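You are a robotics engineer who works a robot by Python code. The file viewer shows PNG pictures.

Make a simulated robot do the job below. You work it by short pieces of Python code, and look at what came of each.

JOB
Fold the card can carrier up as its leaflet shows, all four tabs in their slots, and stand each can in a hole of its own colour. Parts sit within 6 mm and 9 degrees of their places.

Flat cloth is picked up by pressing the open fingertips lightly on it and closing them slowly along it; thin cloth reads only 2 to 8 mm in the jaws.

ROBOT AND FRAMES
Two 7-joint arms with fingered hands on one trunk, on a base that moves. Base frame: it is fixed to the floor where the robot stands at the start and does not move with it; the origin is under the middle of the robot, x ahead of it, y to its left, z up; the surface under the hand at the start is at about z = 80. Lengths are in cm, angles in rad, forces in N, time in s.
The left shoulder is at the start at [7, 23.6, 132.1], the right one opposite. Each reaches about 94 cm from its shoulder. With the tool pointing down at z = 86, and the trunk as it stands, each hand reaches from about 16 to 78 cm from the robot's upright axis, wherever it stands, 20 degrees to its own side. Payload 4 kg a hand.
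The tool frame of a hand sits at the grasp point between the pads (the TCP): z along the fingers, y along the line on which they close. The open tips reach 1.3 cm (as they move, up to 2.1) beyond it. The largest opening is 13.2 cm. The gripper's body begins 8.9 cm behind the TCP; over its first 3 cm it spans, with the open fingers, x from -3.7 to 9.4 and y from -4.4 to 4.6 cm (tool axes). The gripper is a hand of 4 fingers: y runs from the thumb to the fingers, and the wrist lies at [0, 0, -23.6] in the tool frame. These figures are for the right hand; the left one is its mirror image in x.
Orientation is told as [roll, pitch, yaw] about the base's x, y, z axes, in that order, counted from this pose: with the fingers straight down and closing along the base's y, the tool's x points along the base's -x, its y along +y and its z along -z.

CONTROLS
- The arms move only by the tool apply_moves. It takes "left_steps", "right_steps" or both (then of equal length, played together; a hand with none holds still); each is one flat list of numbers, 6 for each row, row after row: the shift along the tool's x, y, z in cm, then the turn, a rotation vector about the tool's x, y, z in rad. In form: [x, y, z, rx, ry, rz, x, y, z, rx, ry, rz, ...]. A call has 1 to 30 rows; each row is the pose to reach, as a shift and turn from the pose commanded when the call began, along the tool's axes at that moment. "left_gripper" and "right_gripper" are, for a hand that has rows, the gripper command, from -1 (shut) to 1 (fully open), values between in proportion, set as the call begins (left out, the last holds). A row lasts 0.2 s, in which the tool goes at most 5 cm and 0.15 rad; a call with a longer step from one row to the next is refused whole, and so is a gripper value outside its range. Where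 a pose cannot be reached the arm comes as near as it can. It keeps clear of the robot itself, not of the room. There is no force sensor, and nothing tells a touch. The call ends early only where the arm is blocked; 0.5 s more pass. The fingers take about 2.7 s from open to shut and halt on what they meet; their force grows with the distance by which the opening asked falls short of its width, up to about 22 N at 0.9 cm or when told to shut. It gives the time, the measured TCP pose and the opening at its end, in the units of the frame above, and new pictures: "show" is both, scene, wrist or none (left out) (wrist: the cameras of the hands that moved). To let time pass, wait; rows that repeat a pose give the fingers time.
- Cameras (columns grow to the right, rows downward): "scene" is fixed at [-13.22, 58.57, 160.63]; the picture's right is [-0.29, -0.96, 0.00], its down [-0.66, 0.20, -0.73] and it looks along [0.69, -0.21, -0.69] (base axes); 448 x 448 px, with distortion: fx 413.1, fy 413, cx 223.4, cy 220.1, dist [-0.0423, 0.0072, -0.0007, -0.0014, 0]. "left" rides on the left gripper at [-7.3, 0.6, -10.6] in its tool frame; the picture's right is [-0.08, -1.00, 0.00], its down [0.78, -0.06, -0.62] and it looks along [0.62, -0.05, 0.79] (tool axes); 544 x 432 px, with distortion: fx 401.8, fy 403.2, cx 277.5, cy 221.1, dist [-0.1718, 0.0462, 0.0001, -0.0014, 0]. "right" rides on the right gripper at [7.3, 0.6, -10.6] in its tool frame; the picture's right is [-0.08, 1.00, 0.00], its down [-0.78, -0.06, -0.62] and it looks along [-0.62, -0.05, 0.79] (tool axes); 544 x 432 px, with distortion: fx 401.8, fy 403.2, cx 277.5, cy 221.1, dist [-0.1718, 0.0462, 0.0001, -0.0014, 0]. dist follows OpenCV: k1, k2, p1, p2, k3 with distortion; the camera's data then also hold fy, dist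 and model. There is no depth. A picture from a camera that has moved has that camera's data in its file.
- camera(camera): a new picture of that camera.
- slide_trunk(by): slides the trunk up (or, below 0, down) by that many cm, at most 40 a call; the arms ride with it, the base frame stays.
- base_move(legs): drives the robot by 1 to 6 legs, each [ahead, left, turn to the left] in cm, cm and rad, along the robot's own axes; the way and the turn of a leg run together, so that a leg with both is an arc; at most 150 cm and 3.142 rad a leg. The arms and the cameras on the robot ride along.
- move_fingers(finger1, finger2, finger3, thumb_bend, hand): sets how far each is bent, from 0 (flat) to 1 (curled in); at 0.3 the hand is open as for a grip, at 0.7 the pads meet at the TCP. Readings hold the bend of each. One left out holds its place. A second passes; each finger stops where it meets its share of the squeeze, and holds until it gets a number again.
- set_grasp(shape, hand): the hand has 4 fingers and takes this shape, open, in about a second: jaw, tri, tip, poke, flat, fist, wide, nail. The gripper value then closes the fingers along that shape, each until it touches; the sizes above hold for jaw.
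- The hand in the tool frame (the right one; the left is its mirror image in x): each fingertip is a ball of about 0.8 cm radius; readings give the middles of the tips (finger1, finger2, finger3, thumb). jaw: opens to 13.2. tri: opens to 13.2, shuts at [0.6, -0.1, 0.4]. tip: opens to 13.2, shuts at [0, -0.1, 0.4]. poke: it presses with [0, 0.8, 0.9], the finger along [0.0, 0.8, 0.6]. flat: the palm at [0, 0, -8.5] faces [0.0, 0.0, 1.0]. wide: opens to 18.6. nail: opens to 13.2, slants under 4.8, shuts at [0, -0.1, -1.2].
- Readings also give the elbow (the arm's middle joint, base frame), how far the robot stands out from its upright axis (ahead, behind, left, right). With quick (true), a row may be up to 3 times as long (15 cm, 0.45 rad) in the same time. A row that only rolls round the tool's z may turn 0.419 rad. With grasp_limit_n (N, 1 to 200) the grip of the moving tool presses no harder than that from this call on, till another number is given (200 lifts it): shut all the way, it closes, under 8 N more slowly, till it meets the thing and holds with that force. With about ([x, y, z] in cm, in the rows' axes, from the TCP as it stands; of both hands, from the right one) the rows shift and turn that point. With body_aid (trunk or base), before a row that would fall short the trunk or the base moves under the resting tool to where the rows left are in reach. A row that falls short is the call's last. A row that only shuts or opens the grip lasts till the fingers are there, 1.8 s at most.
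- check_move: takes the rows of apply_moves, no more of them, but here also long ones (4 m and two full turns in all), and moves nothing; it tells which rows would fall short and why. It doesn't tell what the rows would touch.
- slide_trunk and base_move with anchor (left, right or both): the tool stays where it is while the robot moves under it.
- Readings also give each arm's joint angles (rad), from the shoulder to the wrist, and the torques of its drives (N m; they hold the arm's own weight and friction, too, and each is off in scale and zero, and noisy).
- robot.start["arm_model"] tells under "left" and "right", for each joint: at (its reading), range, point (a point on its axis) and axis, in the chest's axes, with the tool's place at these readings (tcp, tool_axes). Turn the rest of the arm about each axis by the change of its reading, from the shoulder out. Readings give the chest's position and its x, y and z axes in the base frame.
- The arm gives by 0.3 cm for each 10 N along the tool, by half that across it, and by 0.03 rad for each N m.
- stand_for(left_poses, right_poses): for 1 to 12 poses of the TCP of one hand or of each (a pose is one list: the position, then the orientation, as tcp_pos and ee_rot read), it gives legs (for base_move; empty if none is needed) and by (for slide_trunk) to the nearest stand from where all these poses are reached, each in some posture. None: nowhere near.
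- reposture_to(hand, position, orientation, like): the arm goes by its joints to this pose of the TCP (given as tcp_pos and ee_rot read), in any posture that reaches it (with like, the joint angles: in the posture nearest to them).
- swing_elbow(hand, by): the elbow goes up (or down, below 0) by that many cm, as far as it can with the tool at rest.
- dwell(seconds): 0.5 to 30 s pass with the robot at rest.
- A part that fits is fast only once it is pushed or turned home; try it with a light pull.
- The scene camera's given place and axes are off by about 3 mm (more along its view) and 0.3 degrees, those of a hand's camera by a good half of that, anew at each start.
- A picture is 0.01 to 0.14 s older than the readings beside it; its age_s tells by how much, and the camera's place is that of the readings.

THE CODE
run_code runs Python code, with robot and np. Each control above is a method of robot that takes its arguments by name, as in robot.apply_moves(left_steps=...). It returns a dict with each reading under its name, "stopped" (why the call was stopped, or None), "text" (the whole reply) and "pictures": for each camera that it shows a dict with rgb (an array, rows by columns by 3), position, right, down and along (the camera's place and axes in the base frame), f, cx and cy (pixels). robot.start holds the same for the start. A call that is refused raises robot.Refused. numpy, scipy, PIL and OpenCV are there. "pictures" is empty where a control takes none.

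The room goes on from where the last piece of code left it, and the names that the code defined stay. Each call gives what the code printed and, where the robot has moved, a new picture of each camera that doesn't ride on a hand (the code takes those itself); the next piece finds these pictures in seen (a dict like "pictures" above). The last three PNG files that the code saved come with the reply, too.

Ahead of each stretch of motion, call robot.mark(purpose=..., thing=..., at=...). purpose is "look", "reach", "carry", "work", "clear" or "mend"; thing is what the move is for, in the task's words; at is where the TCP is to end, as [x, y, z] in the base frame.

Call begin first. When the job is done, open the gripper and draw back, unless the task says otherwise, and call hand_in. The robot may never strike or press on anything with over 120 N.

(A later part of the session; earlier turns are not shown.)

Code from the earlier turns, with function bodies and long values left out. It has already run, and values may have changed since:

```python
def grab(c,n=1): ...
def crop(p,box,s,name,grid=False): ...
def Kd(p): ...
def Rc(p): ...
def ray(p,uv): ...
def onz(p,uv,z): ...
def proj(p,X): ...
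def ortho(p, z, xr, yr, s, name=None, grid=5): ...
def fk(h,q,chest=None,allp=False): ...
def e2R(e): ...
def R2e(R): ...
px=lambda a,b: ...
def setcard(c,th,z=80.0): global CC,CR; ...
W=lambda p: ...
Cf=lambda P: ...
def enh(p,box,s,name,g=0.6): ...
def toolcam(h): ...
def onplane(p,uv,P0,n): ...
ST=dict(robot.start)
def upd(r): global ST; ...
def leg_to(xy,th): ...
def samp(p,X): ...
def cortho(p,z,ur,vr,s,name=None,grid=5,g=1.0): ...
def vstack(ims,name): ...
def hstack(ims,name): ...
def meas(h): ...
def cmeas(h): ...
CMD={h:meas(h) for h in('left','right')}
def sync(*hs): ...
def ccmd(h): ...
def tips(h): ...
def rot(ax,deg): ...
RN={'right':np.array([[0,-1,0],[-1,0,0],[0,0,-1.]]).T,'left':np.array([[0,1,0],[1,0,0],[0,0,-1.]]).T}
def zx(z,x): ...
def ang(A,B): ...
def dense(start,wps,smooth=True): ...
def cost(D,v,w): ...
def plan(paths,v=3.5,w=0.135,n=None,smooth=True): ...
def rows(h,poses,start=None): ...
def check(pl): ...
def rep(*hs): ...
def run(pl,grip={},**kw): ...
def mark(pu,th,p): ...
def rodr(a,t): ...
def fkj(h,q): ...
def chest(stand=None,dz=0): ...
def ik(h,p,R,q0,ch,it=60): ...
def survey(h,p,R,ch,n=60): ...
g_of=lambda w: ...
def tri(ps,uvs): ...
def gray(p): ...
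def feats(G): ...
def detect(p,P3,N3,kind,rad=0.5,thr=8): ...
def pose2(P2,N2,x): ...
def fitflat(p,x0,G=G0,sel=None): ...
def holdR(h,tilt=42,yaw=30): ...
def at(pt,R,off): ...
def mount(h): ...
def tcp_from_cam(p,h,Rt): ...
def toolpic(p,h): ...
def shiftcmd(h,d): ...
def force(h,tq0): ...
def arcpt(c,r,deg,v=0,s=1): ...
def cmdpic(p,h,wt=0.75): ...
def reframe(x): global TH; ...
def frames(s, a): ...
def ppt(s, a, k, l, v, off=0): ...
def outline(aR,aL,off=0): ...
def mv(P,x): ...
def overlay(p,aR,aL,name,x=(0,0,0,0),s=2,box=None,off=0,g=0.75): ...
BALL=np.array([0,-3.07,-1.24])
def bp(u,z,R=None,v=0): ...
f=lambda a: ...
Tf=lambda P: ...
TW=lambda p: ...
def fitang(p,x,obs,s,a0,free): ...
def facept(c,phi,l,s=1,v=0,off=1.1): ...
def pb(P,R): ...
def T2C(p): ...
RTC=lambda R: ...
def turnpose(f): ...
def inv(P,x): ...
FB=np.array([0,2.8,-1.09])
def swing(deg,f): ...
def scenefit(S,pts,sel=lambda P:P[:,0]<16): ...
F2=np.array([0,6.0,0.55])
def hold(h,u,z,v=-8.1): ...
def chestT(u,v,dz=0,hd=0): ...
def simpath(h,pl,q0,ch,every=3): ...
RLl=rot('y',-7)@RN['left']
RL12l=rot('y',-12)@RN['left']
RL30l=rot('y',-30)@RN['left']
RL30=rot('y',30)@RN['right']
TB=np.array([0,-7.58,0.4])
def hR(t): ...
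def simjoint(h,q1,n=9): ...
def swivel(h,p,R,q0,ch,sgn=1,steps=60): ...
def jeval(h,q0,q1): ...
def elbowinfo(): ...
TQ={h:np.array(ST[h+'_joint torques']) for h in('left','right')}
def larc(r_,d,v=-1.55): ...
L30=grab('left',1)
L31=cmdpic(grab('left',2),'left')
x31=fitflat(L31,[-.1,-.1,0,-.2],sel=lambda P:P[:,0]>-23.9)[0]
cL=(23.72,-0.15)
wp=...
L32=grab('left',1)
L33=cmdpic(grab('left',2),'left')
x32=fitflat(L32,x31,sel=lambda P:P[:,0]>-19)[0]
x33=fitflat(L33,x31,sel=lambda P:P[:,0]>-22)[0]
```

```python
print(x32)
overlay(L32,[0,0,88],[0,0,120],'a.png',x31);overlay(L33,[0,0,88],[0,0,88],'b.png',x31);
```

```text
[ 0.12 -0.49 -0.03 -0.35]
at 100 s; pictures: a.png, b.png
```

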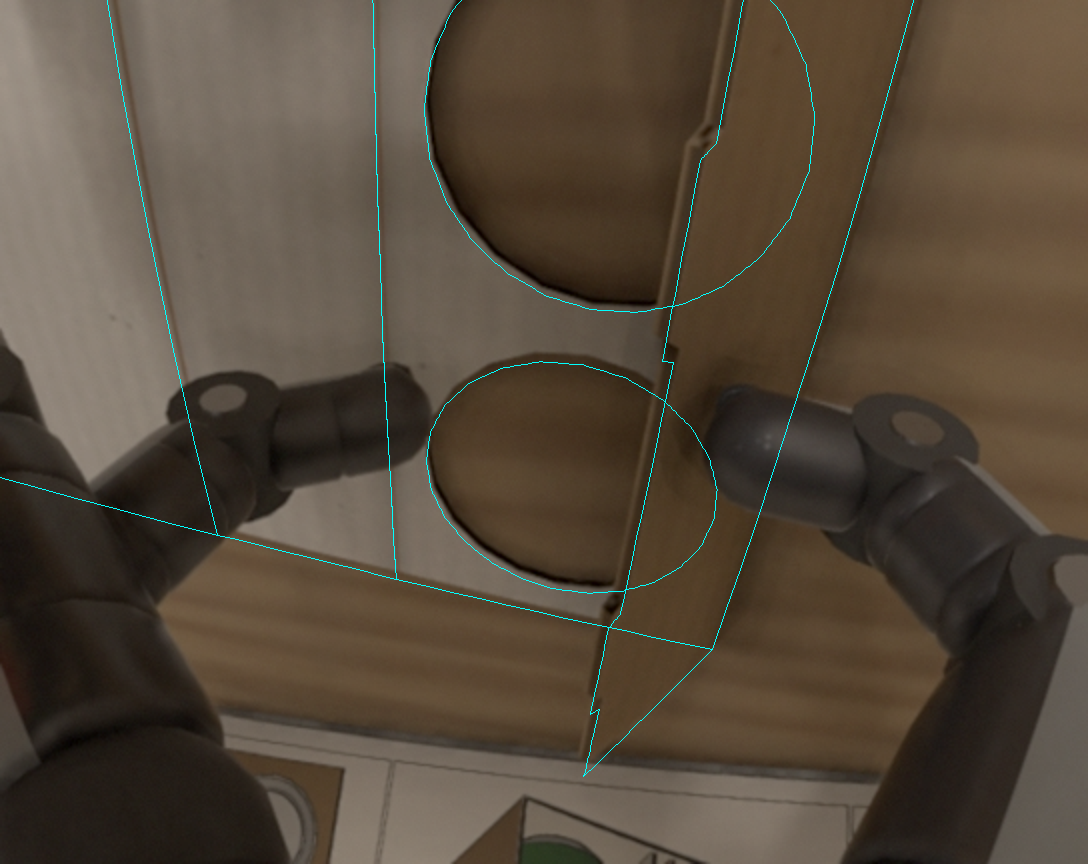

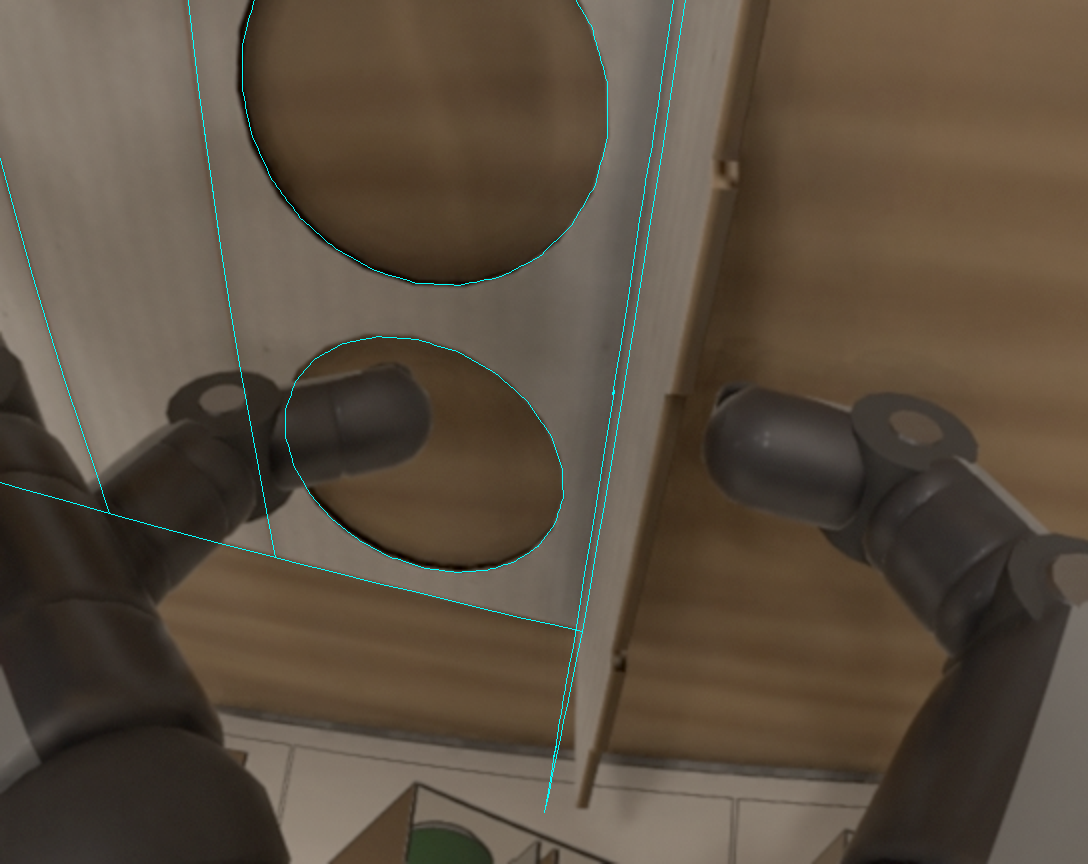

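```python
fitang(L33,x31,[((577,806),(2,5.33,8.33)),((666,395),(2,5.33,-2.6)),((714,158),(2,5.33,-5.6))],-1,[0,0,80],[2])
wp=[pb(facept(cL,f,l,-1,-0.8,o_),RL12l) for f,l,o_ in((82,4.35,1.1),(96,4.3,1.1),(110,4.3,1.15),(122,4.3,1.22),(130,4.3,1.27),(133,4.3,1.3))]
mark('work','over-bend left end flap',wp[-1][0])
run({'left':wp});print('F',force('left',TQ['left']))
L34=grab('left',1)
run({'left':[pb(facept(cL,f,4.3,-1,-0.8,1.2),RL12l) for f in(122,105,88,76)]})
L35=cmdpic(grab('left',2),'left')
overlay(L34,[0,0,88],[0,0,131],'a.png',x31);overlay(L35,[0,0,88],[0,0,90],'b.png',x31);
```

```text
angles [ 0.    0.   80.92] res [-1.14  5.23  0.21  1.41 -0.12  1.1 ]
left tcp [-18.6   -0.78   3.29] err [-0.12  0.02 -0.02] rerr [-0.06  0.08 -0.  ] elbow [-34.09 -25.2   45.27] w 4.17 q [1.375, 0.592, -1.836, 1.386, -1.079, 0.094, 0.456]
   tips(tool) [[-2.29, 10.18, -1.07], [-0.02, 2.8, -1.09], [2.35, 10.17, -1.14], [-0.02, -3.19, -1.17]] tq [18.26, -1.83, 8.64, 1.88, 0.82, 1.09, 0.09]
F [-5.88  0.22  0.41]
left tcp [-22.51  -0.84   3.31] err [ 0.15 -0.04  0.15] rerr [-0.06 -0.32 -0.06] elbow [-34.62 -26.6   45.8 ] w 4.01 q [1.381, 0.627, -1.848, 1.311, -1.08, 0.147, 0.358]
   tips(tool) [[-2.29, 10.18, -1.07], [-0.02, 2.8, -1.09], [2.35, 10.17, -1.14], [-0.01, -2.99, -1.17]] tq [20.32, 1.63, 7.71, 0.85, 0.19, 0.22, 0.05]
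at 103 s; pictures: scene, a.png, b.png
```

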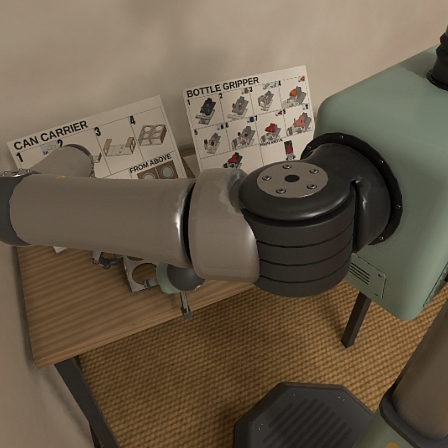

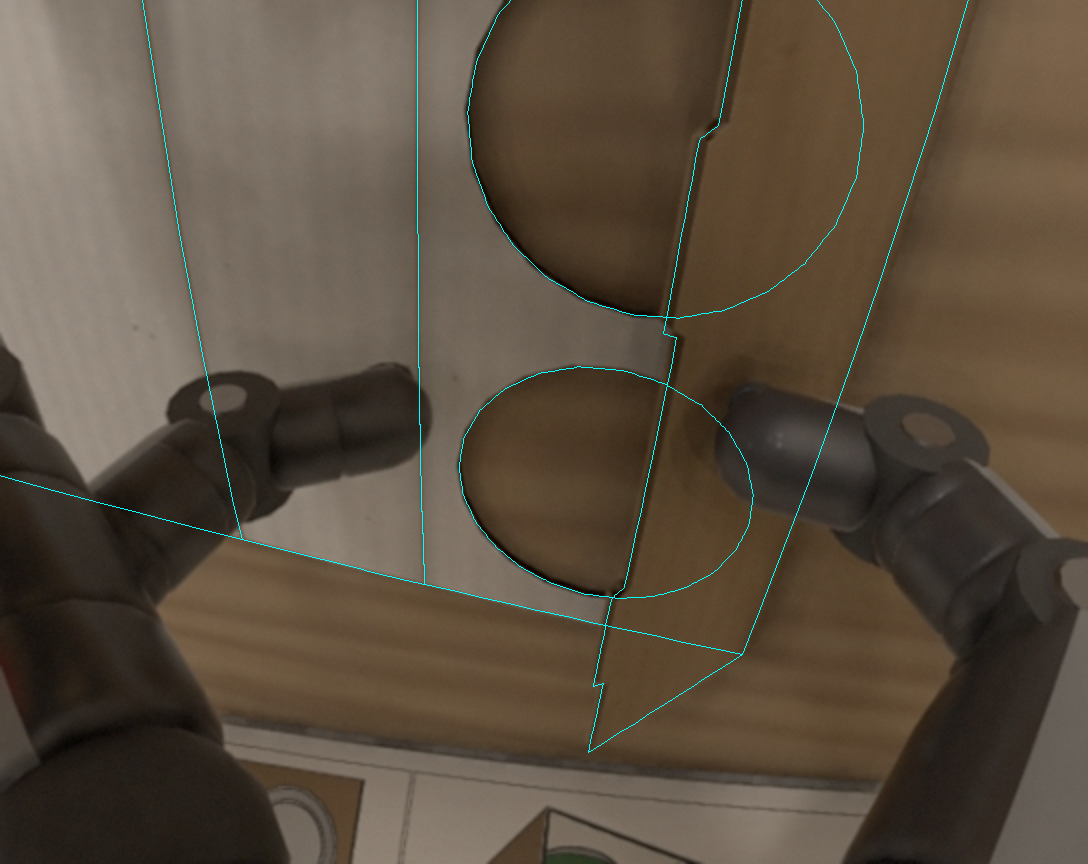

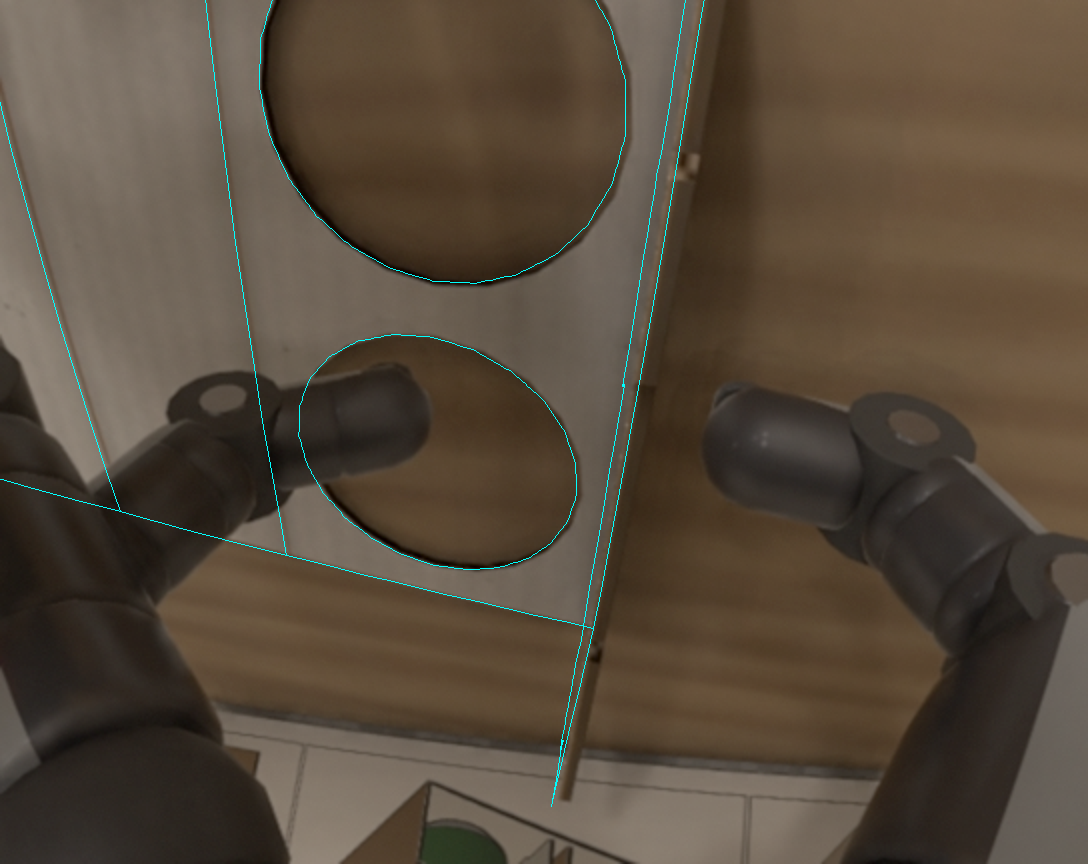

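```python
reframe([0.3,-0.2,-0.012,0]);OL=np.array([-0.28,-0.04,-0.12])
def tb(P,R): return (at(P,R,TB),R)
p,R=ccmd('right');TQ['right0']=None
mark('reach','left top panel',tb(OL+[-25.6,-0.8,0.85],RL30l)[0])
pl=plan({'right':[(p+[0,0,1.7],R),(at([-12.6,-7.9,1.9],hR(38),F2),hR(38))],'left':[(ccmd('left')[0]+[0.5,0,0.8],rot('y',-20)@RN['left']),tb(OL+[-26.3,-0.8,1.3],RL30l)]},n=9)
for p_,R_ in pl['left']: print(p_,p_+R_@BALL,p_+R_@TB,p_+R_@FB)
check(pl);simpath('left',pl['left'],ST['left_joint angles'],chest(),4);simpath('right',pl['right'],ST['right_joint angles'],chest(),4)
```

```text
[-22.94  -0.88   3.25] [-26.21  -0.91   3.76] [-30.23  -0.95   1.14] [-20.46  -0.85   4.95]
[-22.84  -0.88   3.46] [-26.13  -0.9    3.85] [-30.05  -0.93   1.07] [-20.43  -0.86   5.26]
[-22.67  -0.88   3.69] [-25.98  -0.89   3.95] [-29.78  -0.9    1.02] [-20.34  -0.87   5.58]
[-22.47  -0.88   3.94] [-25.78  -0.88   4.06] [-29.46  -0.88   0.99] [-20.21  -0.88   5.92]
[-22.18  -0.87   4.21] [-25.49  -0.87   4.2 ] [-29.05  -0.87   0.99] [-20.    -0.87   6.27]
[-21.75  -0.87   4.5 ] [-25.06  -0.87   4.36] [-28.49  -0.87   1.01] [-19.65  -0.87   6.65]
[-21.2   -0.86   4.81] [-24.5   -0.86   4.54] [-27.8   -0.86   1.06] [-19.19  -0.86   7.04]
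[-20.56  -0.85   5.14] [-23.85  -0.85   4.75] [-27.01  -0.85   1.13] [-18.64  -0.85   7.45]
[-20.22  -0.84   5.32] [-23.49  -0.84   4.86] [-26.58  -0.84   1.18] [-18.34  -0.84   7.66]
every row is in reach
left fingertips at the last pose, as now bent (base frame): [[56.4, 50.9, 91.5], [58.2, 57.4, 87.8], [60.9, 51.2, 91.5], [57.8, 62.5, 85.0]]
right fingertips at the last pose, as now bent (base frame): [[47.3, 42.6, 84.4], [51.7, 51.2, 81.9], [51.0, 42.8, 87.2], [52.1, 40.3, 82.3]]
   0 e 0.0 [ 1.38  0.62 -1.85  1.28 -1.08  0.18  0.34] elbow(T) [-30.64 -25.53  45.66] wrist(T) [-23.18  -0.88  34.2 ]
   4 e 0.0 [ 1.36  0.64 -1.82  1.21 -1.07  0.35  0.25] elbow(T) [-31.1  -26.13  45.29] wrist(T) [-25.86  -0.83  34.02]
   8 e 0.0 [ 1.34  0.64 -1.79  1.18 -1.06  0.47  0.22] elbow(T) [-31.19 -26.41  44.76] wrist(T) [-26.88  -0.85  33.69]
   0 e 0.0 [ 0.64 -0.16 -1.54  1.3  -0.04 -1.65  0.29] elbow(T) [ 25.9  -18.71  25.28] wrist(T) [ -1.74 -21.87  20.7 ]
   4 e 0.0 [ 0.64 -0.06 -1.54  1.46 -0.04 -1.72  0.29] elbow(T) [ 29.09 -17.58  24.61] wrist(T) [  1.39 -21.76  21.43]
   8 e 0.0 [ 0.63  0.05 -1.56  1.6  -0.03 -1.75  0.31] elbow(T) [ 32.74 -16.6   24.13] wrist(T) [  5.17 -21.73  21.24]
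at 103 s; pictures: scene
```

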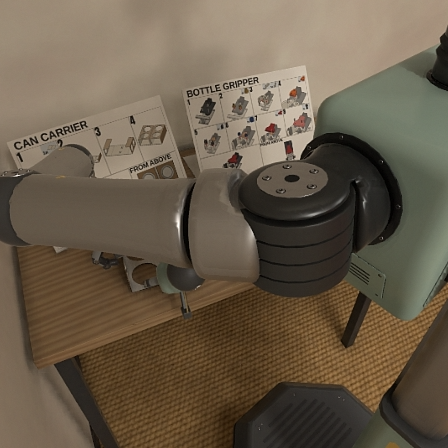

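```python
pl=plan({'right':[(p+[0,0,1.7],R),(at([-12.6,-7.9,1.9],hR(38),F2),hR(38))],'left':[(ccmd('left')[0]+[0.3,0,0.8],rot('y',-20)@RN['left']),tb(OL+[-26.3,-0.8,1.3],RL30l)]},n=12)
run(pl,{'left':1.0});print(tips('left'),tips('right'))
TQ={h:np.array(ST[h+'_joint torques']) for h in('left','right')}
L36=cmdpic(grab('left',2),'left');R36=cmdpic(grab('right',2),'right')
overlay(L36,[0,0,88],[0,0,88],'a.png',(OL[0],OL[1],0,OL[2]));overlay(R36,[0,0,88],[0,0,88],'b.png');
```

```text
right tcp [-6.65 -8.25  2.21] err [-0.05 -0.02 -0.04] rerr [-0.13 -0.26  0.1 ] elbow [ 28.2  -12.56  23.92] w 4.81 q [0.632, 0.056, -1.566, 1.611, -0.035, -1.758, 0.319]
   tips(tool) [[2.31, -2.25, -4.41], [-0.05, 6.06, 0.45], [-2.32, -2.27, -4.43], [0.07, -5.74, 0.18]] tq [12.92, -5.62, 5.63, 7.04, 0.62, 0.03, -0.08]
left tcp [-20.22  -1.03   5.34] err [-0.01 -0.19  0.02] rerr [-0.06  0.26  0.06] elbow [-35.43 -27.89  44.77] w 13.18 q [1.333, 0.668, -1.772, 1.227, -1.063, 0.443, 0.237]
   tips(tool) [[-2.29, 10.18, -1.07], [0.03, 7.36, 0.52], [2.35, 10.17, -1.14], [0.02, -7.54, 0.45]] tq [19.78, 1.48, 7.48, 0.38, 0.2, 0.68, -0.03]
[[-11.91  -3.3   11.32]
 [-13.57  -0.99   8.54]
 [-11.96   1.34  11.37]
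 [-26.55  -1.02   1.21]] [[ -4.37 -12.78   4.25]
 [-12.71  -7.95   1.94]
 [ -4.33  -9.14   7.11]
 [ -0.91  -8.19   1.97]]
at 107 s; pictures: scene, a.png, b.png
```

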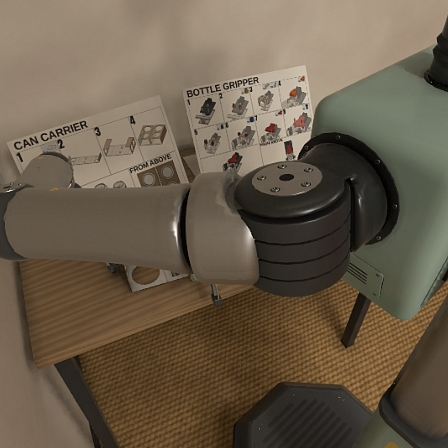

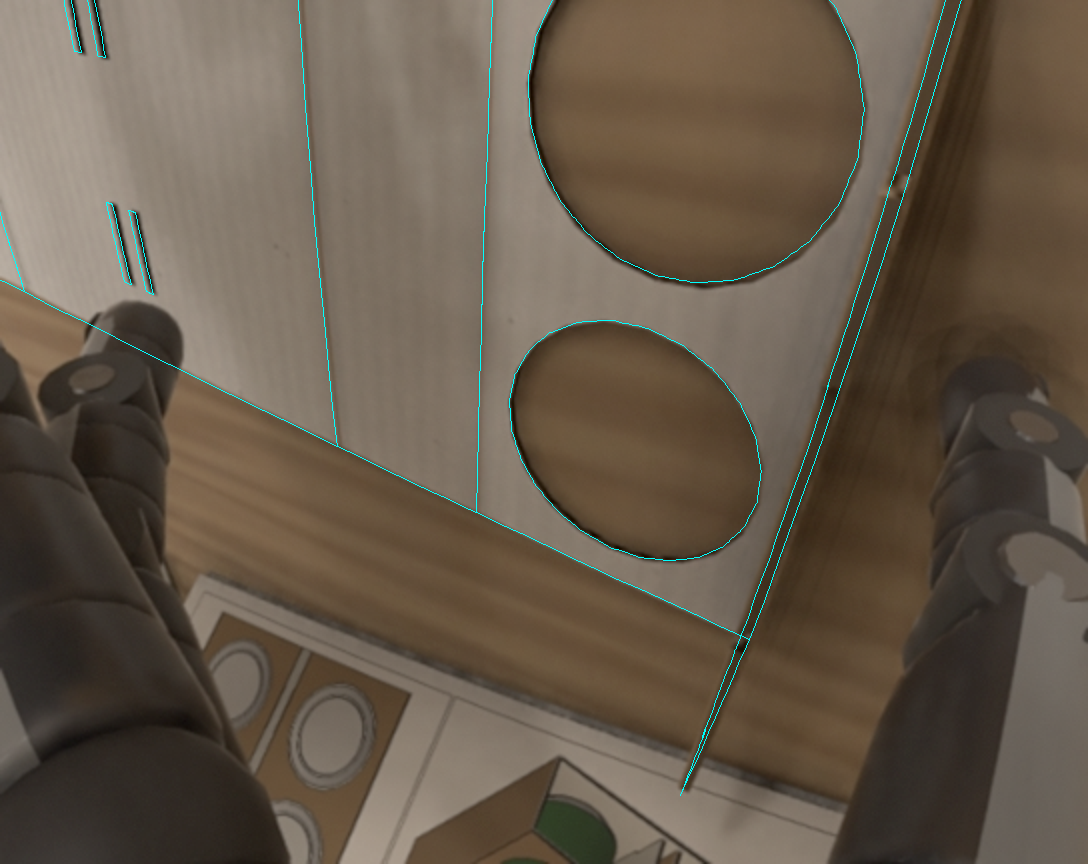

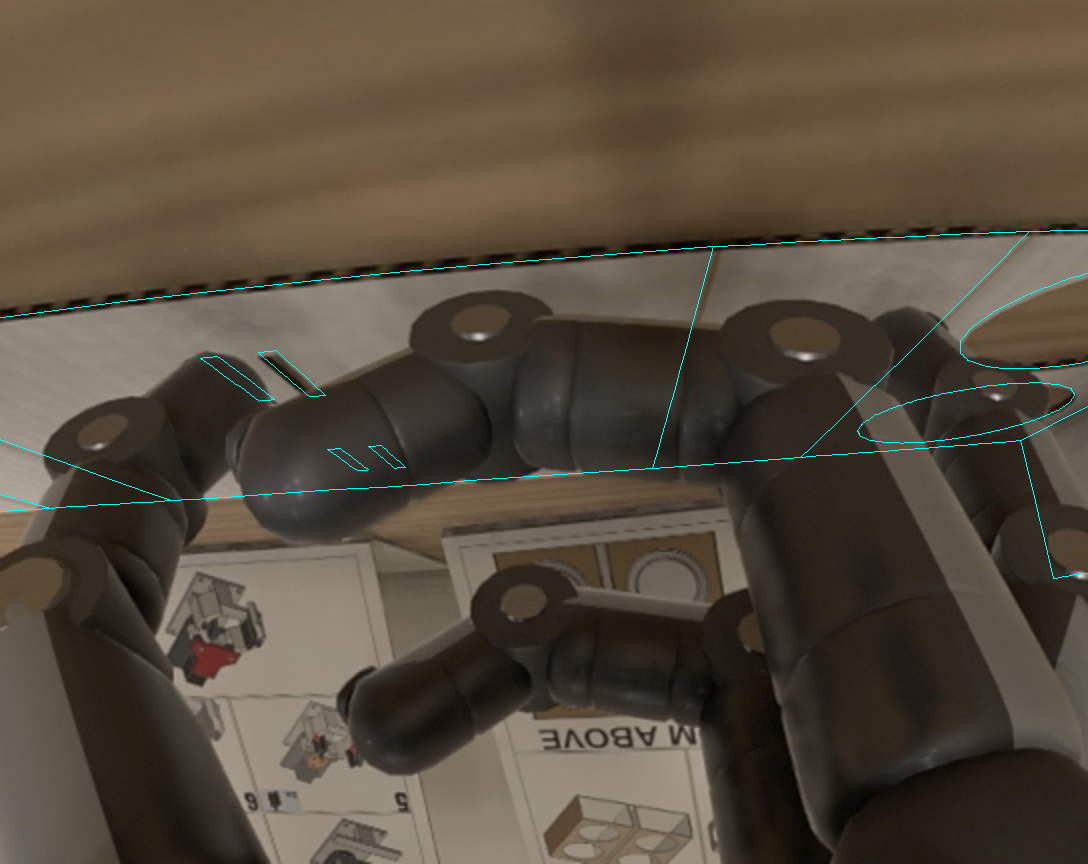

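```python
def bpt(s,beta,l,n,v=-0.8,O=np.zeros(3),B=(14.95,0)):
    b=np.radians(beta);return O+np.array([s*(B[0]+l*np.cos(b)-n*np.sin(b)),v,B[1]+l*np.sin(b)+n*np.cos(b)])
mark('work','fold left top panel',tb(bpt(-1,50,9.35,0.2,O=OL),RL30l)[0])
run(plan({'right':[(at([-12.6,-7.9,0.4],hR(38),F2),hR(38))],'left':[tb(bpt(-1,0,10.2,1.0,O=OL),RL30l)]},n=4))
wp=[tb(bpt(-1,0,l,1.0,O=OL),RL30l) for l in(9.8,9.4,9.3)]+[tb(bpt(-1,b,9.32,1.0-0.85*np.radians(b),O=OL),RL30l) for b in(3,8,14,21,28,35,42,48,51)]
run({'left':wp})
for h in TQ: print(h,'F',force(h,TQ[h]))
L37=grab('left',1);R37=grab('right',1)
overlay(L37,[0,0,88],[0,50,95],'a.png',(OL[0],OL[1],0,OL[2]));overlay(R37,[0,0,88],[0,50,95],'b.png');
```

```text
right tcp [-6.77 -8.13  1.45] err [-0.18  0.1   0.7 ] rerr [ 0.33 -0.26  0.44] elbow [ 27.94 -12.66  24.19] w 4.68 q [0.635, 0.049, -1.583, 1.581, -0.035, -1.735, 0.328]
   tips(tool) [[2.31, -2.25, -4.41], [-0.05, 6.06, 0.45], [-2.32, -2.27, -4.43], [-0.05, -5.77, -0.02]] tq [4.82, -2.48, 0.33, 4.02, 0.41, 1.53, 0.31]
left tcp [-19.08  -0.81   4.96] err [-0.02  0.03 -0.06] rerr [-0.23  0.43  0.23] elbow [-35.16 -27.63  44.44] w 13.18 q [1.321, 0.656, -1.763, 1.236, -1.056, 0.426, 0.258]
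   tips(tool) [[-2.29, 10.18, -1.07], [0.03, 7.36, 0.52], [2.35, 10.17, -1.14], [0.02, -7.54, 0.45]] tq [19.63, 1.93, 7.74, 1.05, 0.29, 0.5, 0.02]
left tcp [-14.74  -0.9   11.63] err [-0.2  -0.06  0.22] rerr [0.06 0.89 0.11] elbow [-36.42 -28.15  47.1 ] w 13.17 q [1.422, 0.698, -1.712, 1.477, -1.108, 0.368, 0.457]
   tips(tool) [[-2.29, 10.18, -1.07], [0.03, 7.36, 0.52], [2.35, 10.17, -1.14], [0.02, -7.5, 0.4]] tq [18.06, -1.72, 8.27, 2.25, 1.04, 1.48, -0.01]
left F [-6.31 -1.12  2.21]
right F [ 2.    1.9  17.85]
at 111 s; pictures: scene, a.png, b.png
```

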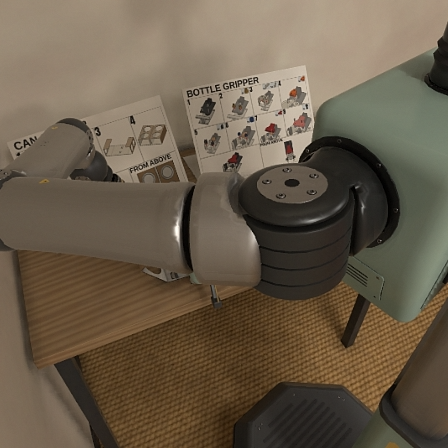

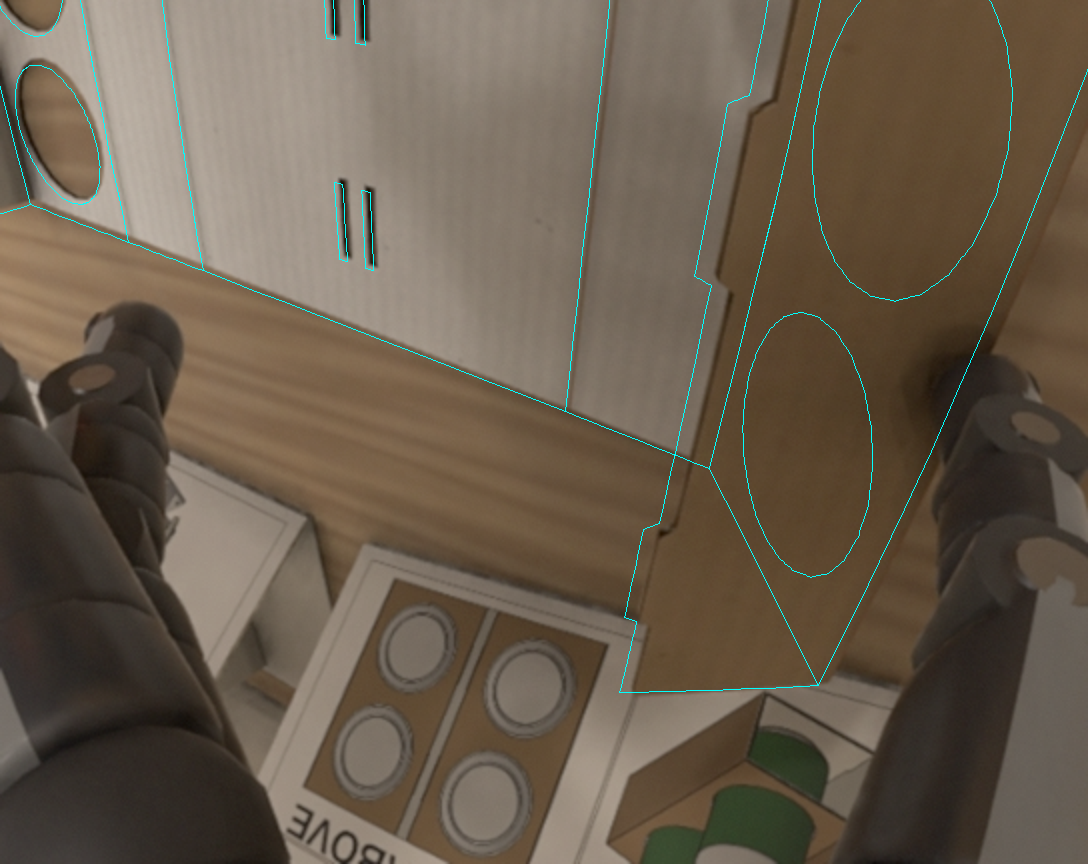

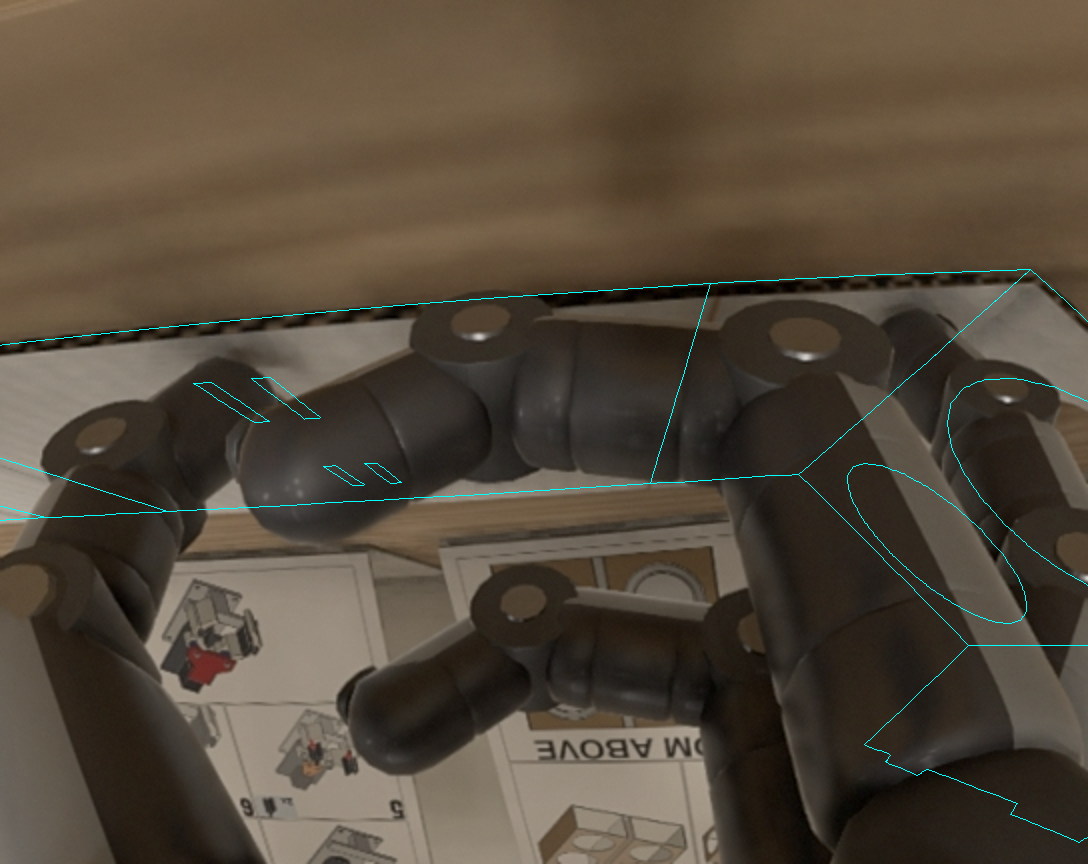

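```python
bs=np.linspace(55,102,9)
def Rt(h,t): return rot('y',t if h=='right' else -t)@RN[h]
wp=[tb(bpt(-1,b,9.36,0.25-0.35*(b-51)/51,O=OL),Rt('left',30-25*(b-51)/51)) for b in bs]
mark('work','fold left top panel',wp[-1][0])
run({'left':wp})
for h in TQ: print(h,'F',force(h,TQ[h]))
L38=grab('left',1);R38=grab('right',1)
overlay(L38,[0,0,88],[0,100,88],'a.png',(OL[0],OL[1],0,OL[2]));overlay(R38,[0,0,88],[0,100,88],'b.png');
```

```text
left tcp [-5.77 -0.84 10.5 ] err [0.1  0.   0.38] rerr [0.23 0.65 0.  ] elbow [-28.61 -19.83  48.43] w 13.2 q [1.484, 0.365, -1.761, 1.627, -1.292, -0.049, 0.901]
   tips(tool) [[-2.29, 10.18, -1.07], [0.03, 7.36, 0.52], [2.35, 10.17, -1.14], [-0.01, -7.38, 0.31]] tq [18.72, -0.54, 7.81, 0.5, 0.64, 0.17, -0.06]
left F [-3.12 -2.03  3.31]
right F [ 2.45  0.24 18.25]
at 113 s; pictures: scene, a.png, b.png
```

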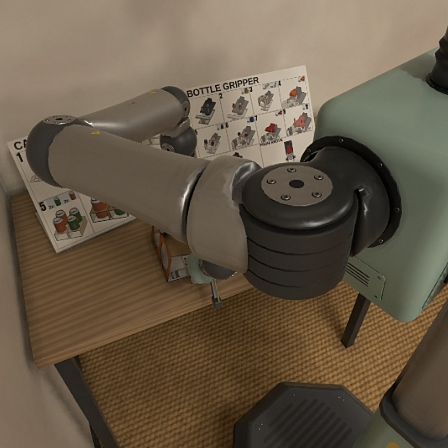

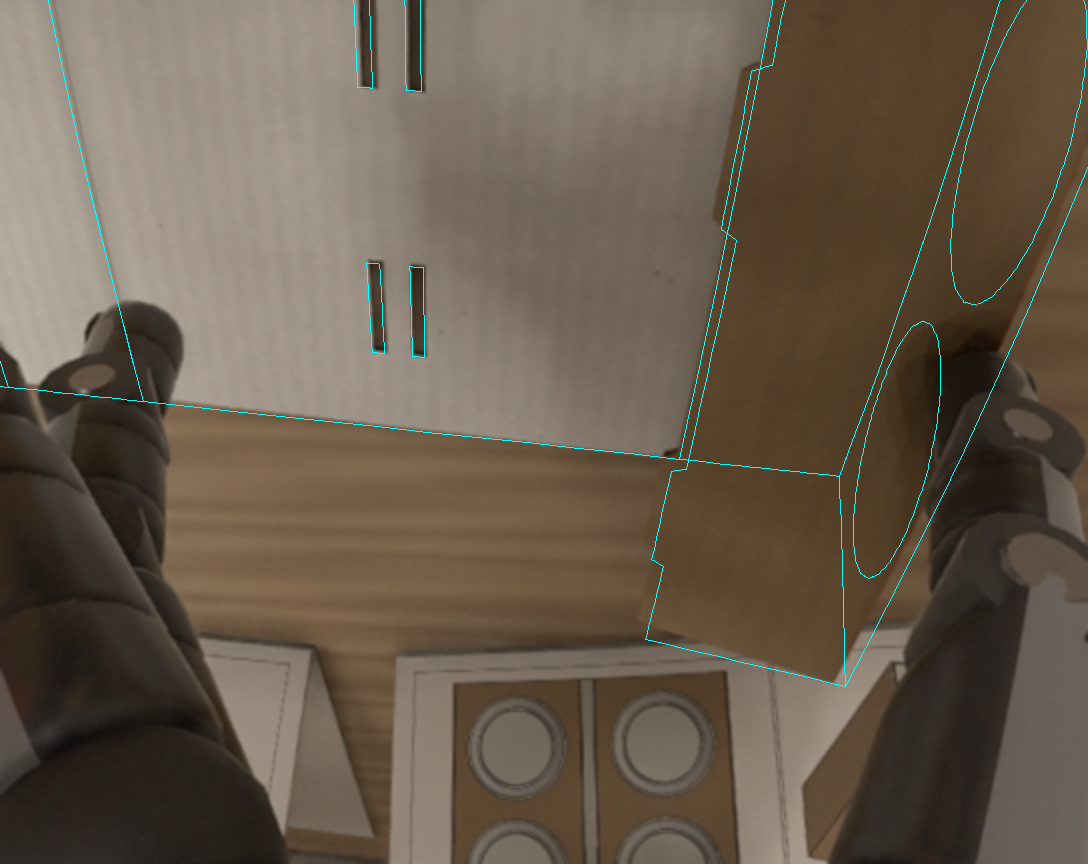

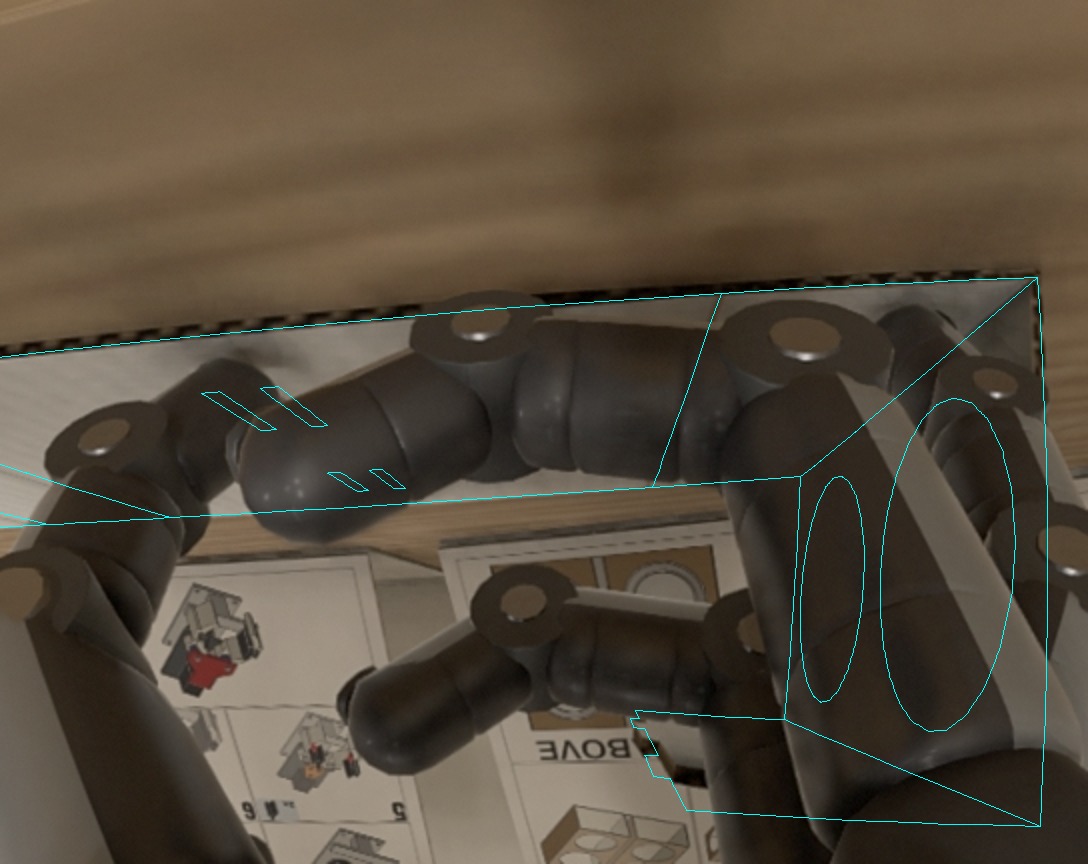

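```python
wp=[tb(bpt(-1,b,l,n,O=OL),Rt('left',t)) for b,l,n,t in((96,9.45,-0.1,6),(86,9.55,-0.05,8),(76,9.7,0,10),(67,10.0,0,10),(62,10.8,0,10),(64,12.5,0,8))]
mark('clear','left top panel',wp[-1][0])
run({'left':wp})
L39=cmdpic(grab('left',2),'left');R39=grab('right',1)
overlay(L39,[0,0,88],[0,62,88],'a.png',(OL[0],OL[1],0,OL[2]))
S39=grab('scene',3);overlay(S39,[0,0,88],[0,62,88],'b.png',s=5,box=(110,190,290,330));
```

```text
left tcp [-13.19  -0.78  12.61] err [0.07 0.06 0.04] rerr [-0.    0.04  0.11] elbow [-33.01 -23.7   51.36] w 13.2 q [1.574, 0.543, -1.829, 1.635, -1.22, 0.091, 0.744]
   tips(tool) [[-2.29, 10.18, -1.07], [0.03, 7.36, 0.52], [2.35, 10.17, -1.14], [-0.05, -7.65, 0.44]] tq [18.79, -0.12, 8.45, -0.03, 0.32, 0.34, 0.02]
at 116 s; pictures: scene, a.png, b.png
```

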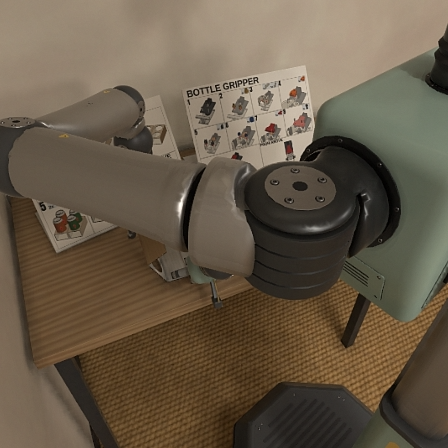

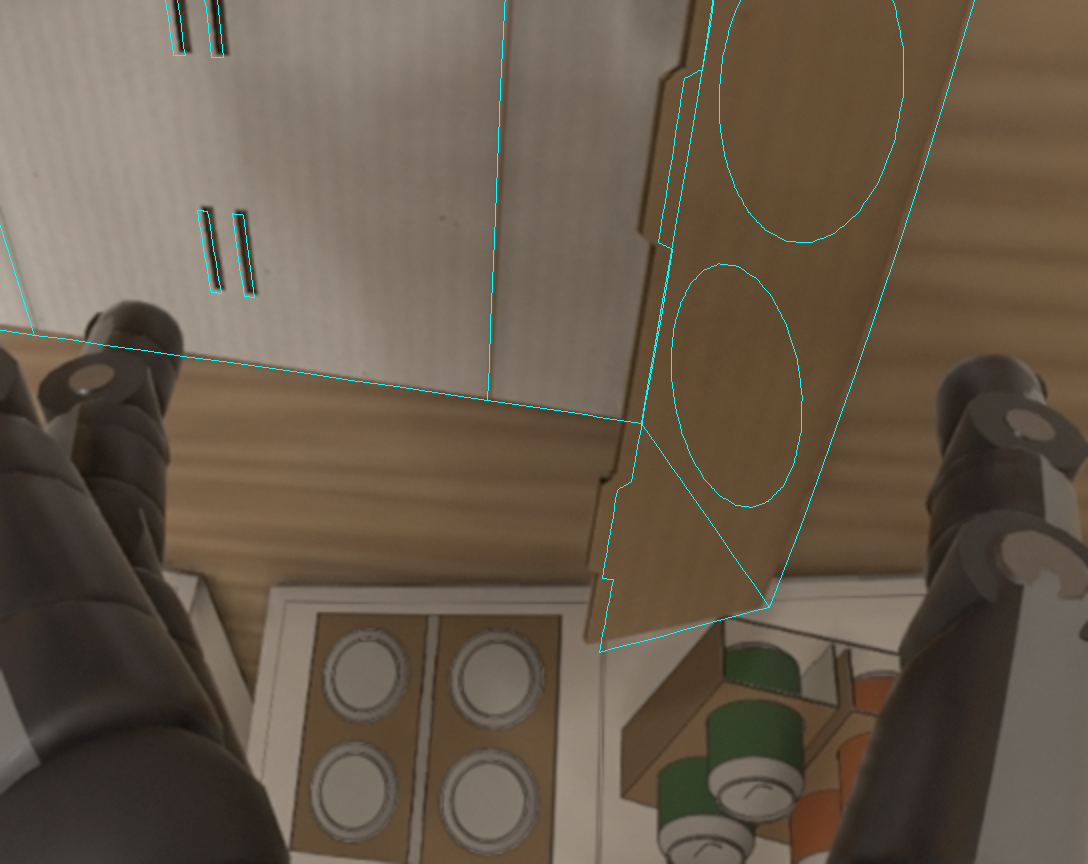

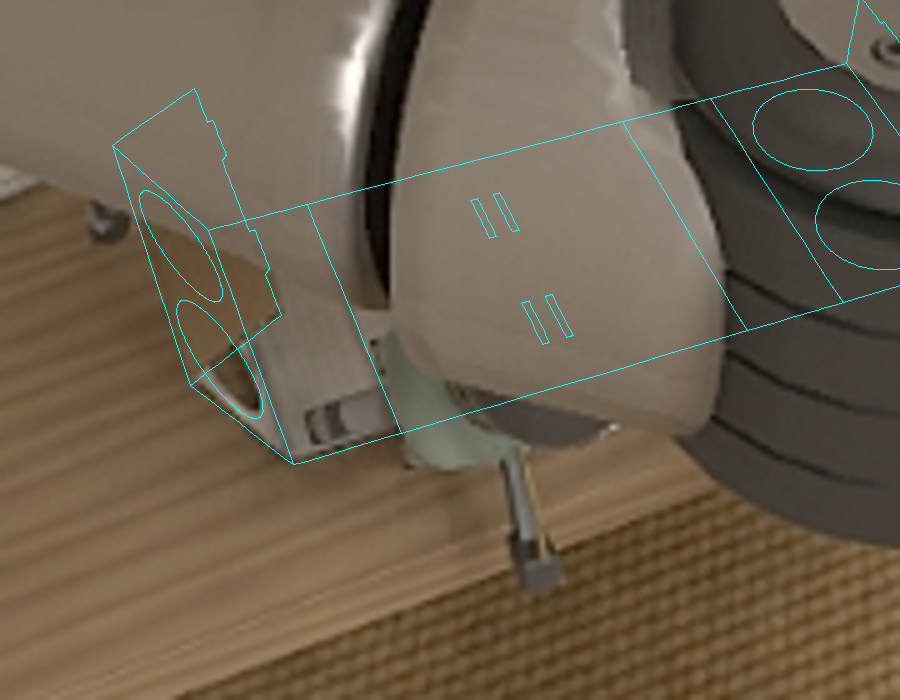

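```python
p,R=ccmd('right');CM=dict(CMD)
CMD['right']=(W(p+[0.5,-1,4]),CR@R)
plR=plan({'right':[([6,-7,10],rot('y',12)@rot('x',25)@RN['right']),([19,-1.5,12.5],rot('x',5)@RL30),tb(bpt(1,0,11.2,5),RL30),tb(bpt(1,0,10.8,1.4),RL30)]})
q=simpath('right',plR['right'],ST['right_joint angles'],chest(),2)
o=swivel('right',*plR['right'][-1],q,chest())
for qq,el in o[::4]: print('     sw',qq,Tf(W(el)))
CMD.update(CM)
def hL(t,yw=0): return rot('y',-0.8)@holdR('left',t,yw)
plL=plan({'left':[([-4,-5,12],rot('x',15)@RN['left']),(at([12.6,-7.9,2],hL(38),F2),hL(38))]})
simpath('left',plL['left'],ST['left_joint angles'],chest(),2);
```

```text
0 e 0.0 [ 0.61  0.12 -1.5   1.77 -0.04 -1.83  0.28] elbow(T) [ 35.08 -16.42  23.41] wrist(T) [  7.47 -22.12  23.95]
   2 e 0.0 [ 0.47  0.32 -1.31  2.06 -0.01 -1.79  0.12] elbow(T) [ 43.22 -18.35  22.01] wrist(T) [ 15.51 -20.78  26.66]
   4 e 0.0 [ 0.14  0.43 -0.94  2.27  0.13 -1.68 -0.29] elbow(T) [ 49.76 -26.53  19.85] wrist(T) [ 23.44 -20.69  28.09]
   6 e 0.0 [-0.26  0.04 -0.35  2.38  0.38 -1.69 -1.23] elbow(T) [ 41.68 -41.87  17.53] wrist(T) [ 27.17 -20.79  29.38]
   8 e 0.0 [-0.13 -0.27  0.11  2.31  0.54 -2.01 -1.88] elbow(T) [ 31.33 -39.52  18.19] wrist(T) [ 31.22 -14.2   30.59]
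   10 e 0.0 [-0.04 -0.4   0.34  2.13  0.4  -1.99 -1.96] elbow(T) [ 27.12 -37.9   19.39] wrist(T) [ 32.52 -11.1   26.32]
   11 e 0.0 [-0.05 -0.4   0.33  2.09  0.45 -1.95 -2.02] elbow(T) [ 27.19 -38.2   19.38] wrist(T) [ 32.04 -11.03  25.17]
     sw [-0.05 -0.4   0.33  2.09  0.45 -1.95 -2.02] [ 27.19 -38.2   19.38]
   0 e 0.0 [ 1.57  0.54 -1.83  1.7  -1.2   0.02  0.8 ] elbow(T) [-28.88 -23.    51.07] wrist(T) [-9.99 -3.34 43.91]
   2 e 0.0 [ 1.55  0.49 -1.84  1.96 -1.2  -0.28  1.09] elbow(T) [-27.43 -21.79  50.45] wrist(T) [-3.14 -9.44 43.23]
   4 e 0.0 [ 1.49  0.35 -1.9   2.11 -1.21 -0.62  1.34] elbow(T) [-23.61 -19.31  48.24] wrist(T) [  3.04 -14.94  40.17]
   6 e 0.0 [ 1.36  0.22 -2.01  2.08 -1.15 -0.96  1.44] elbow(T) [-19.27 -18.03  43.32] wrist(T) [  7.19 -18.73  33.64]
   8 e 0.0 [ 1.27  0.13 -2.15  2.   -0.96 -1.17  1.37] elbow(T) [-16.22 -17.9   40.06] wrist(T) [  8.98 -21.03  27.82]
at 116 s; pictures: none, as the robot has not moved
```

```python
def simjoint2(h,q0,q1,tp,n=9):
    ch=chest()
    for t in np.linspace(0,1,n):
        P,O,pts,J=fkj(h,q0+(q1-q0)*t);p=ch[1]@P+ch[0];R=ch[1]@O;T=p+np.array(tp)@R.T
        print('  tcp',p,'z',R[:,2],'tips z>%.1f u %.0f..%.0f'%(T[:,2].min(),T[:,0].min(),T[:,0].max()),'elbow(T)',Tf(W(ch[1]@pts[3]+ch[0])))
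JAW=[[2.3,7.4,.5],[0,7.4,.5],[-2.3,7.4,.5],[0,-7.6,.4]]
p,R=ccmd('right');pS=np.array([2,-10,7.])
q0,e,_=ik('right',pS,R,ST['right_joint angles'],chest())
pT,RT=tb(bpt(1,0,11.2,8),RL30)
for seed in([1.2,1.12,-1.84,2.06,-0.59,-0.21,1.09],[0.8,1.1,-1.3,2.06,-0.9,-0.4,1.0],[1.5,1,-2.1,2.06,-0.5,-0.1,1.2]):
    q1,e,pts=ik('right',pT,RT,seed,chest());print(q1);simjoint2('right',q0,q1,JAW,7)
```

```text
[ 1.35  1.23 -1.78  2.21 -0.77 -0.13  1.18]
  tcp [  2. -10.   7.] z [-0.01  0.62 -0.79] tips z>5.3 u -5..10 elbow(T) [ 40.23 -15.07  24.  ]
  tcp [ 1.39 -4.29  6.91] z [-0.21  0.64 -0.74] tips z>5.3 u -6..9 elbow(T) [ 44.82 -11.51  27.61]
  tcp [ 2.29 -0.4   7.17] z [-0.36  0.59 -0.72] tips z>4.8 u -5..9 elbow(T) [49.46 -9.19 31.86]
  tcp [4.91 1.83 7.6 ] z [-0.45  0.48 -0.75] tips z>4.5 u -2..11 elbow(T) [54.05 -8.27 36.4 ]
  tcp [9.1  2.5  8.36] z [-0.5   0.34 -0.8 ] tips z>4.8 u 2..15 elbow(T) [58.48 -8.79 40.85]
  tcp [14.32  1.62  9.79] z [-0.5   0.18 -0.85] tips z>5.8 u 8..21 elbow(T) [ 62.64 -10.71  44.85]
  tcp [19.79 -0.81 12.15] z [-0.5   0.   -0.87] tips z>8.0 u 13..26 elbow(T) [ 66.37 -13.89  48.05]
[ 0.87  1.22 -1.2   2.2  -0.95 -0.17  1.14]
  tcp [  2. -10.   7.] z [-0.01  0.62 -0.79] tips z>5.3 u -5..10 elbow(T) [ 40.23 -15.07  24.  ]
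  tcp [ 1.58 -4.63  6.59] z [-0.19  0.62 -0.76] tips z>4.9 u -6..9 elbow(T) [ 45.24 -13.23  26.07]
  tcp [ 2.4  -0.86  6.8 ] z [-0.34  0.56 -0.75] tips z>4.1 u -5..9 elbow(T) [ 50.16 -12.11  28.75]
  tcp [4.65 1.31 7.4 ] z [-0.45  0.46 -0.76] tips z>3.9 u -2..11 elbow(T) [ 54.88 -11.77  31.93]
  tcp [8.42 1.95 8.36] z [-0.51  0.33 -0.79] tips z>4.4 u 2..15 elbow(T) [ 59.29 -12.28  35.49]
  tcp [13.58  1.2   9.84] z [-0.53  0.17 -0.83] tips z>5.6 u 7..20 elbow(T) [ 63.29 -13.64  39.28]
  tcp [19.79 -0.8  12.14] z [-0.5  -0.   -0.87] tips z>8.0 u 13..26 elbow(T) [ 66.77 -15.84  43.16]
[ 1.63  1.19 -2.12  2.22 -0.64 -0.11  1.22]
  tcp [  2. -10.   7.] z [-0.01  0.62 -0.79] tips z>5.3 u -5..10 elbow(T) [ 40.23 -15.07  24.  ]
  tcp [ 1.05 -4.3   7.15] z [-0.22  0.65 -0.72] tips z>5.6 u -6..8 elbow(T) [ 44.34 -10.58  28.49]
  tcp [ 2.   -0.36  7.4 ] z [-0.37  0.6  -0.71] tips z>5.2 u -5..9 elbow(T) [48.64 -7.64 33.69]
  tcp [5.   2.05 7.69] z [-0.46  0.49 -0.74] tips z>4.9 u -2..12 elbow(T) [53.04 -6.45 39.09]
  tcp [9.6  2.89 8.35] z [-0.49  0.35 -0.8 ] tips z>5.0 u 3..16 elbow(T) [57.44 -7.02 44.13]
  tcp [14.9   1.96  9.75] z [-0.49  0.19 -0.85] tips z>5.9 u 8..21 elbow(T) [61.67 -9.18 48.29]
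  tcp [19.79 -0.81 12.14] z [-0.5   0.   -0.87] tips z>8.0 u 13..26 elbow(T) [ 65.55 -12.63  51.12]
at 116 s; pictures: none, as the robot has not moved
```

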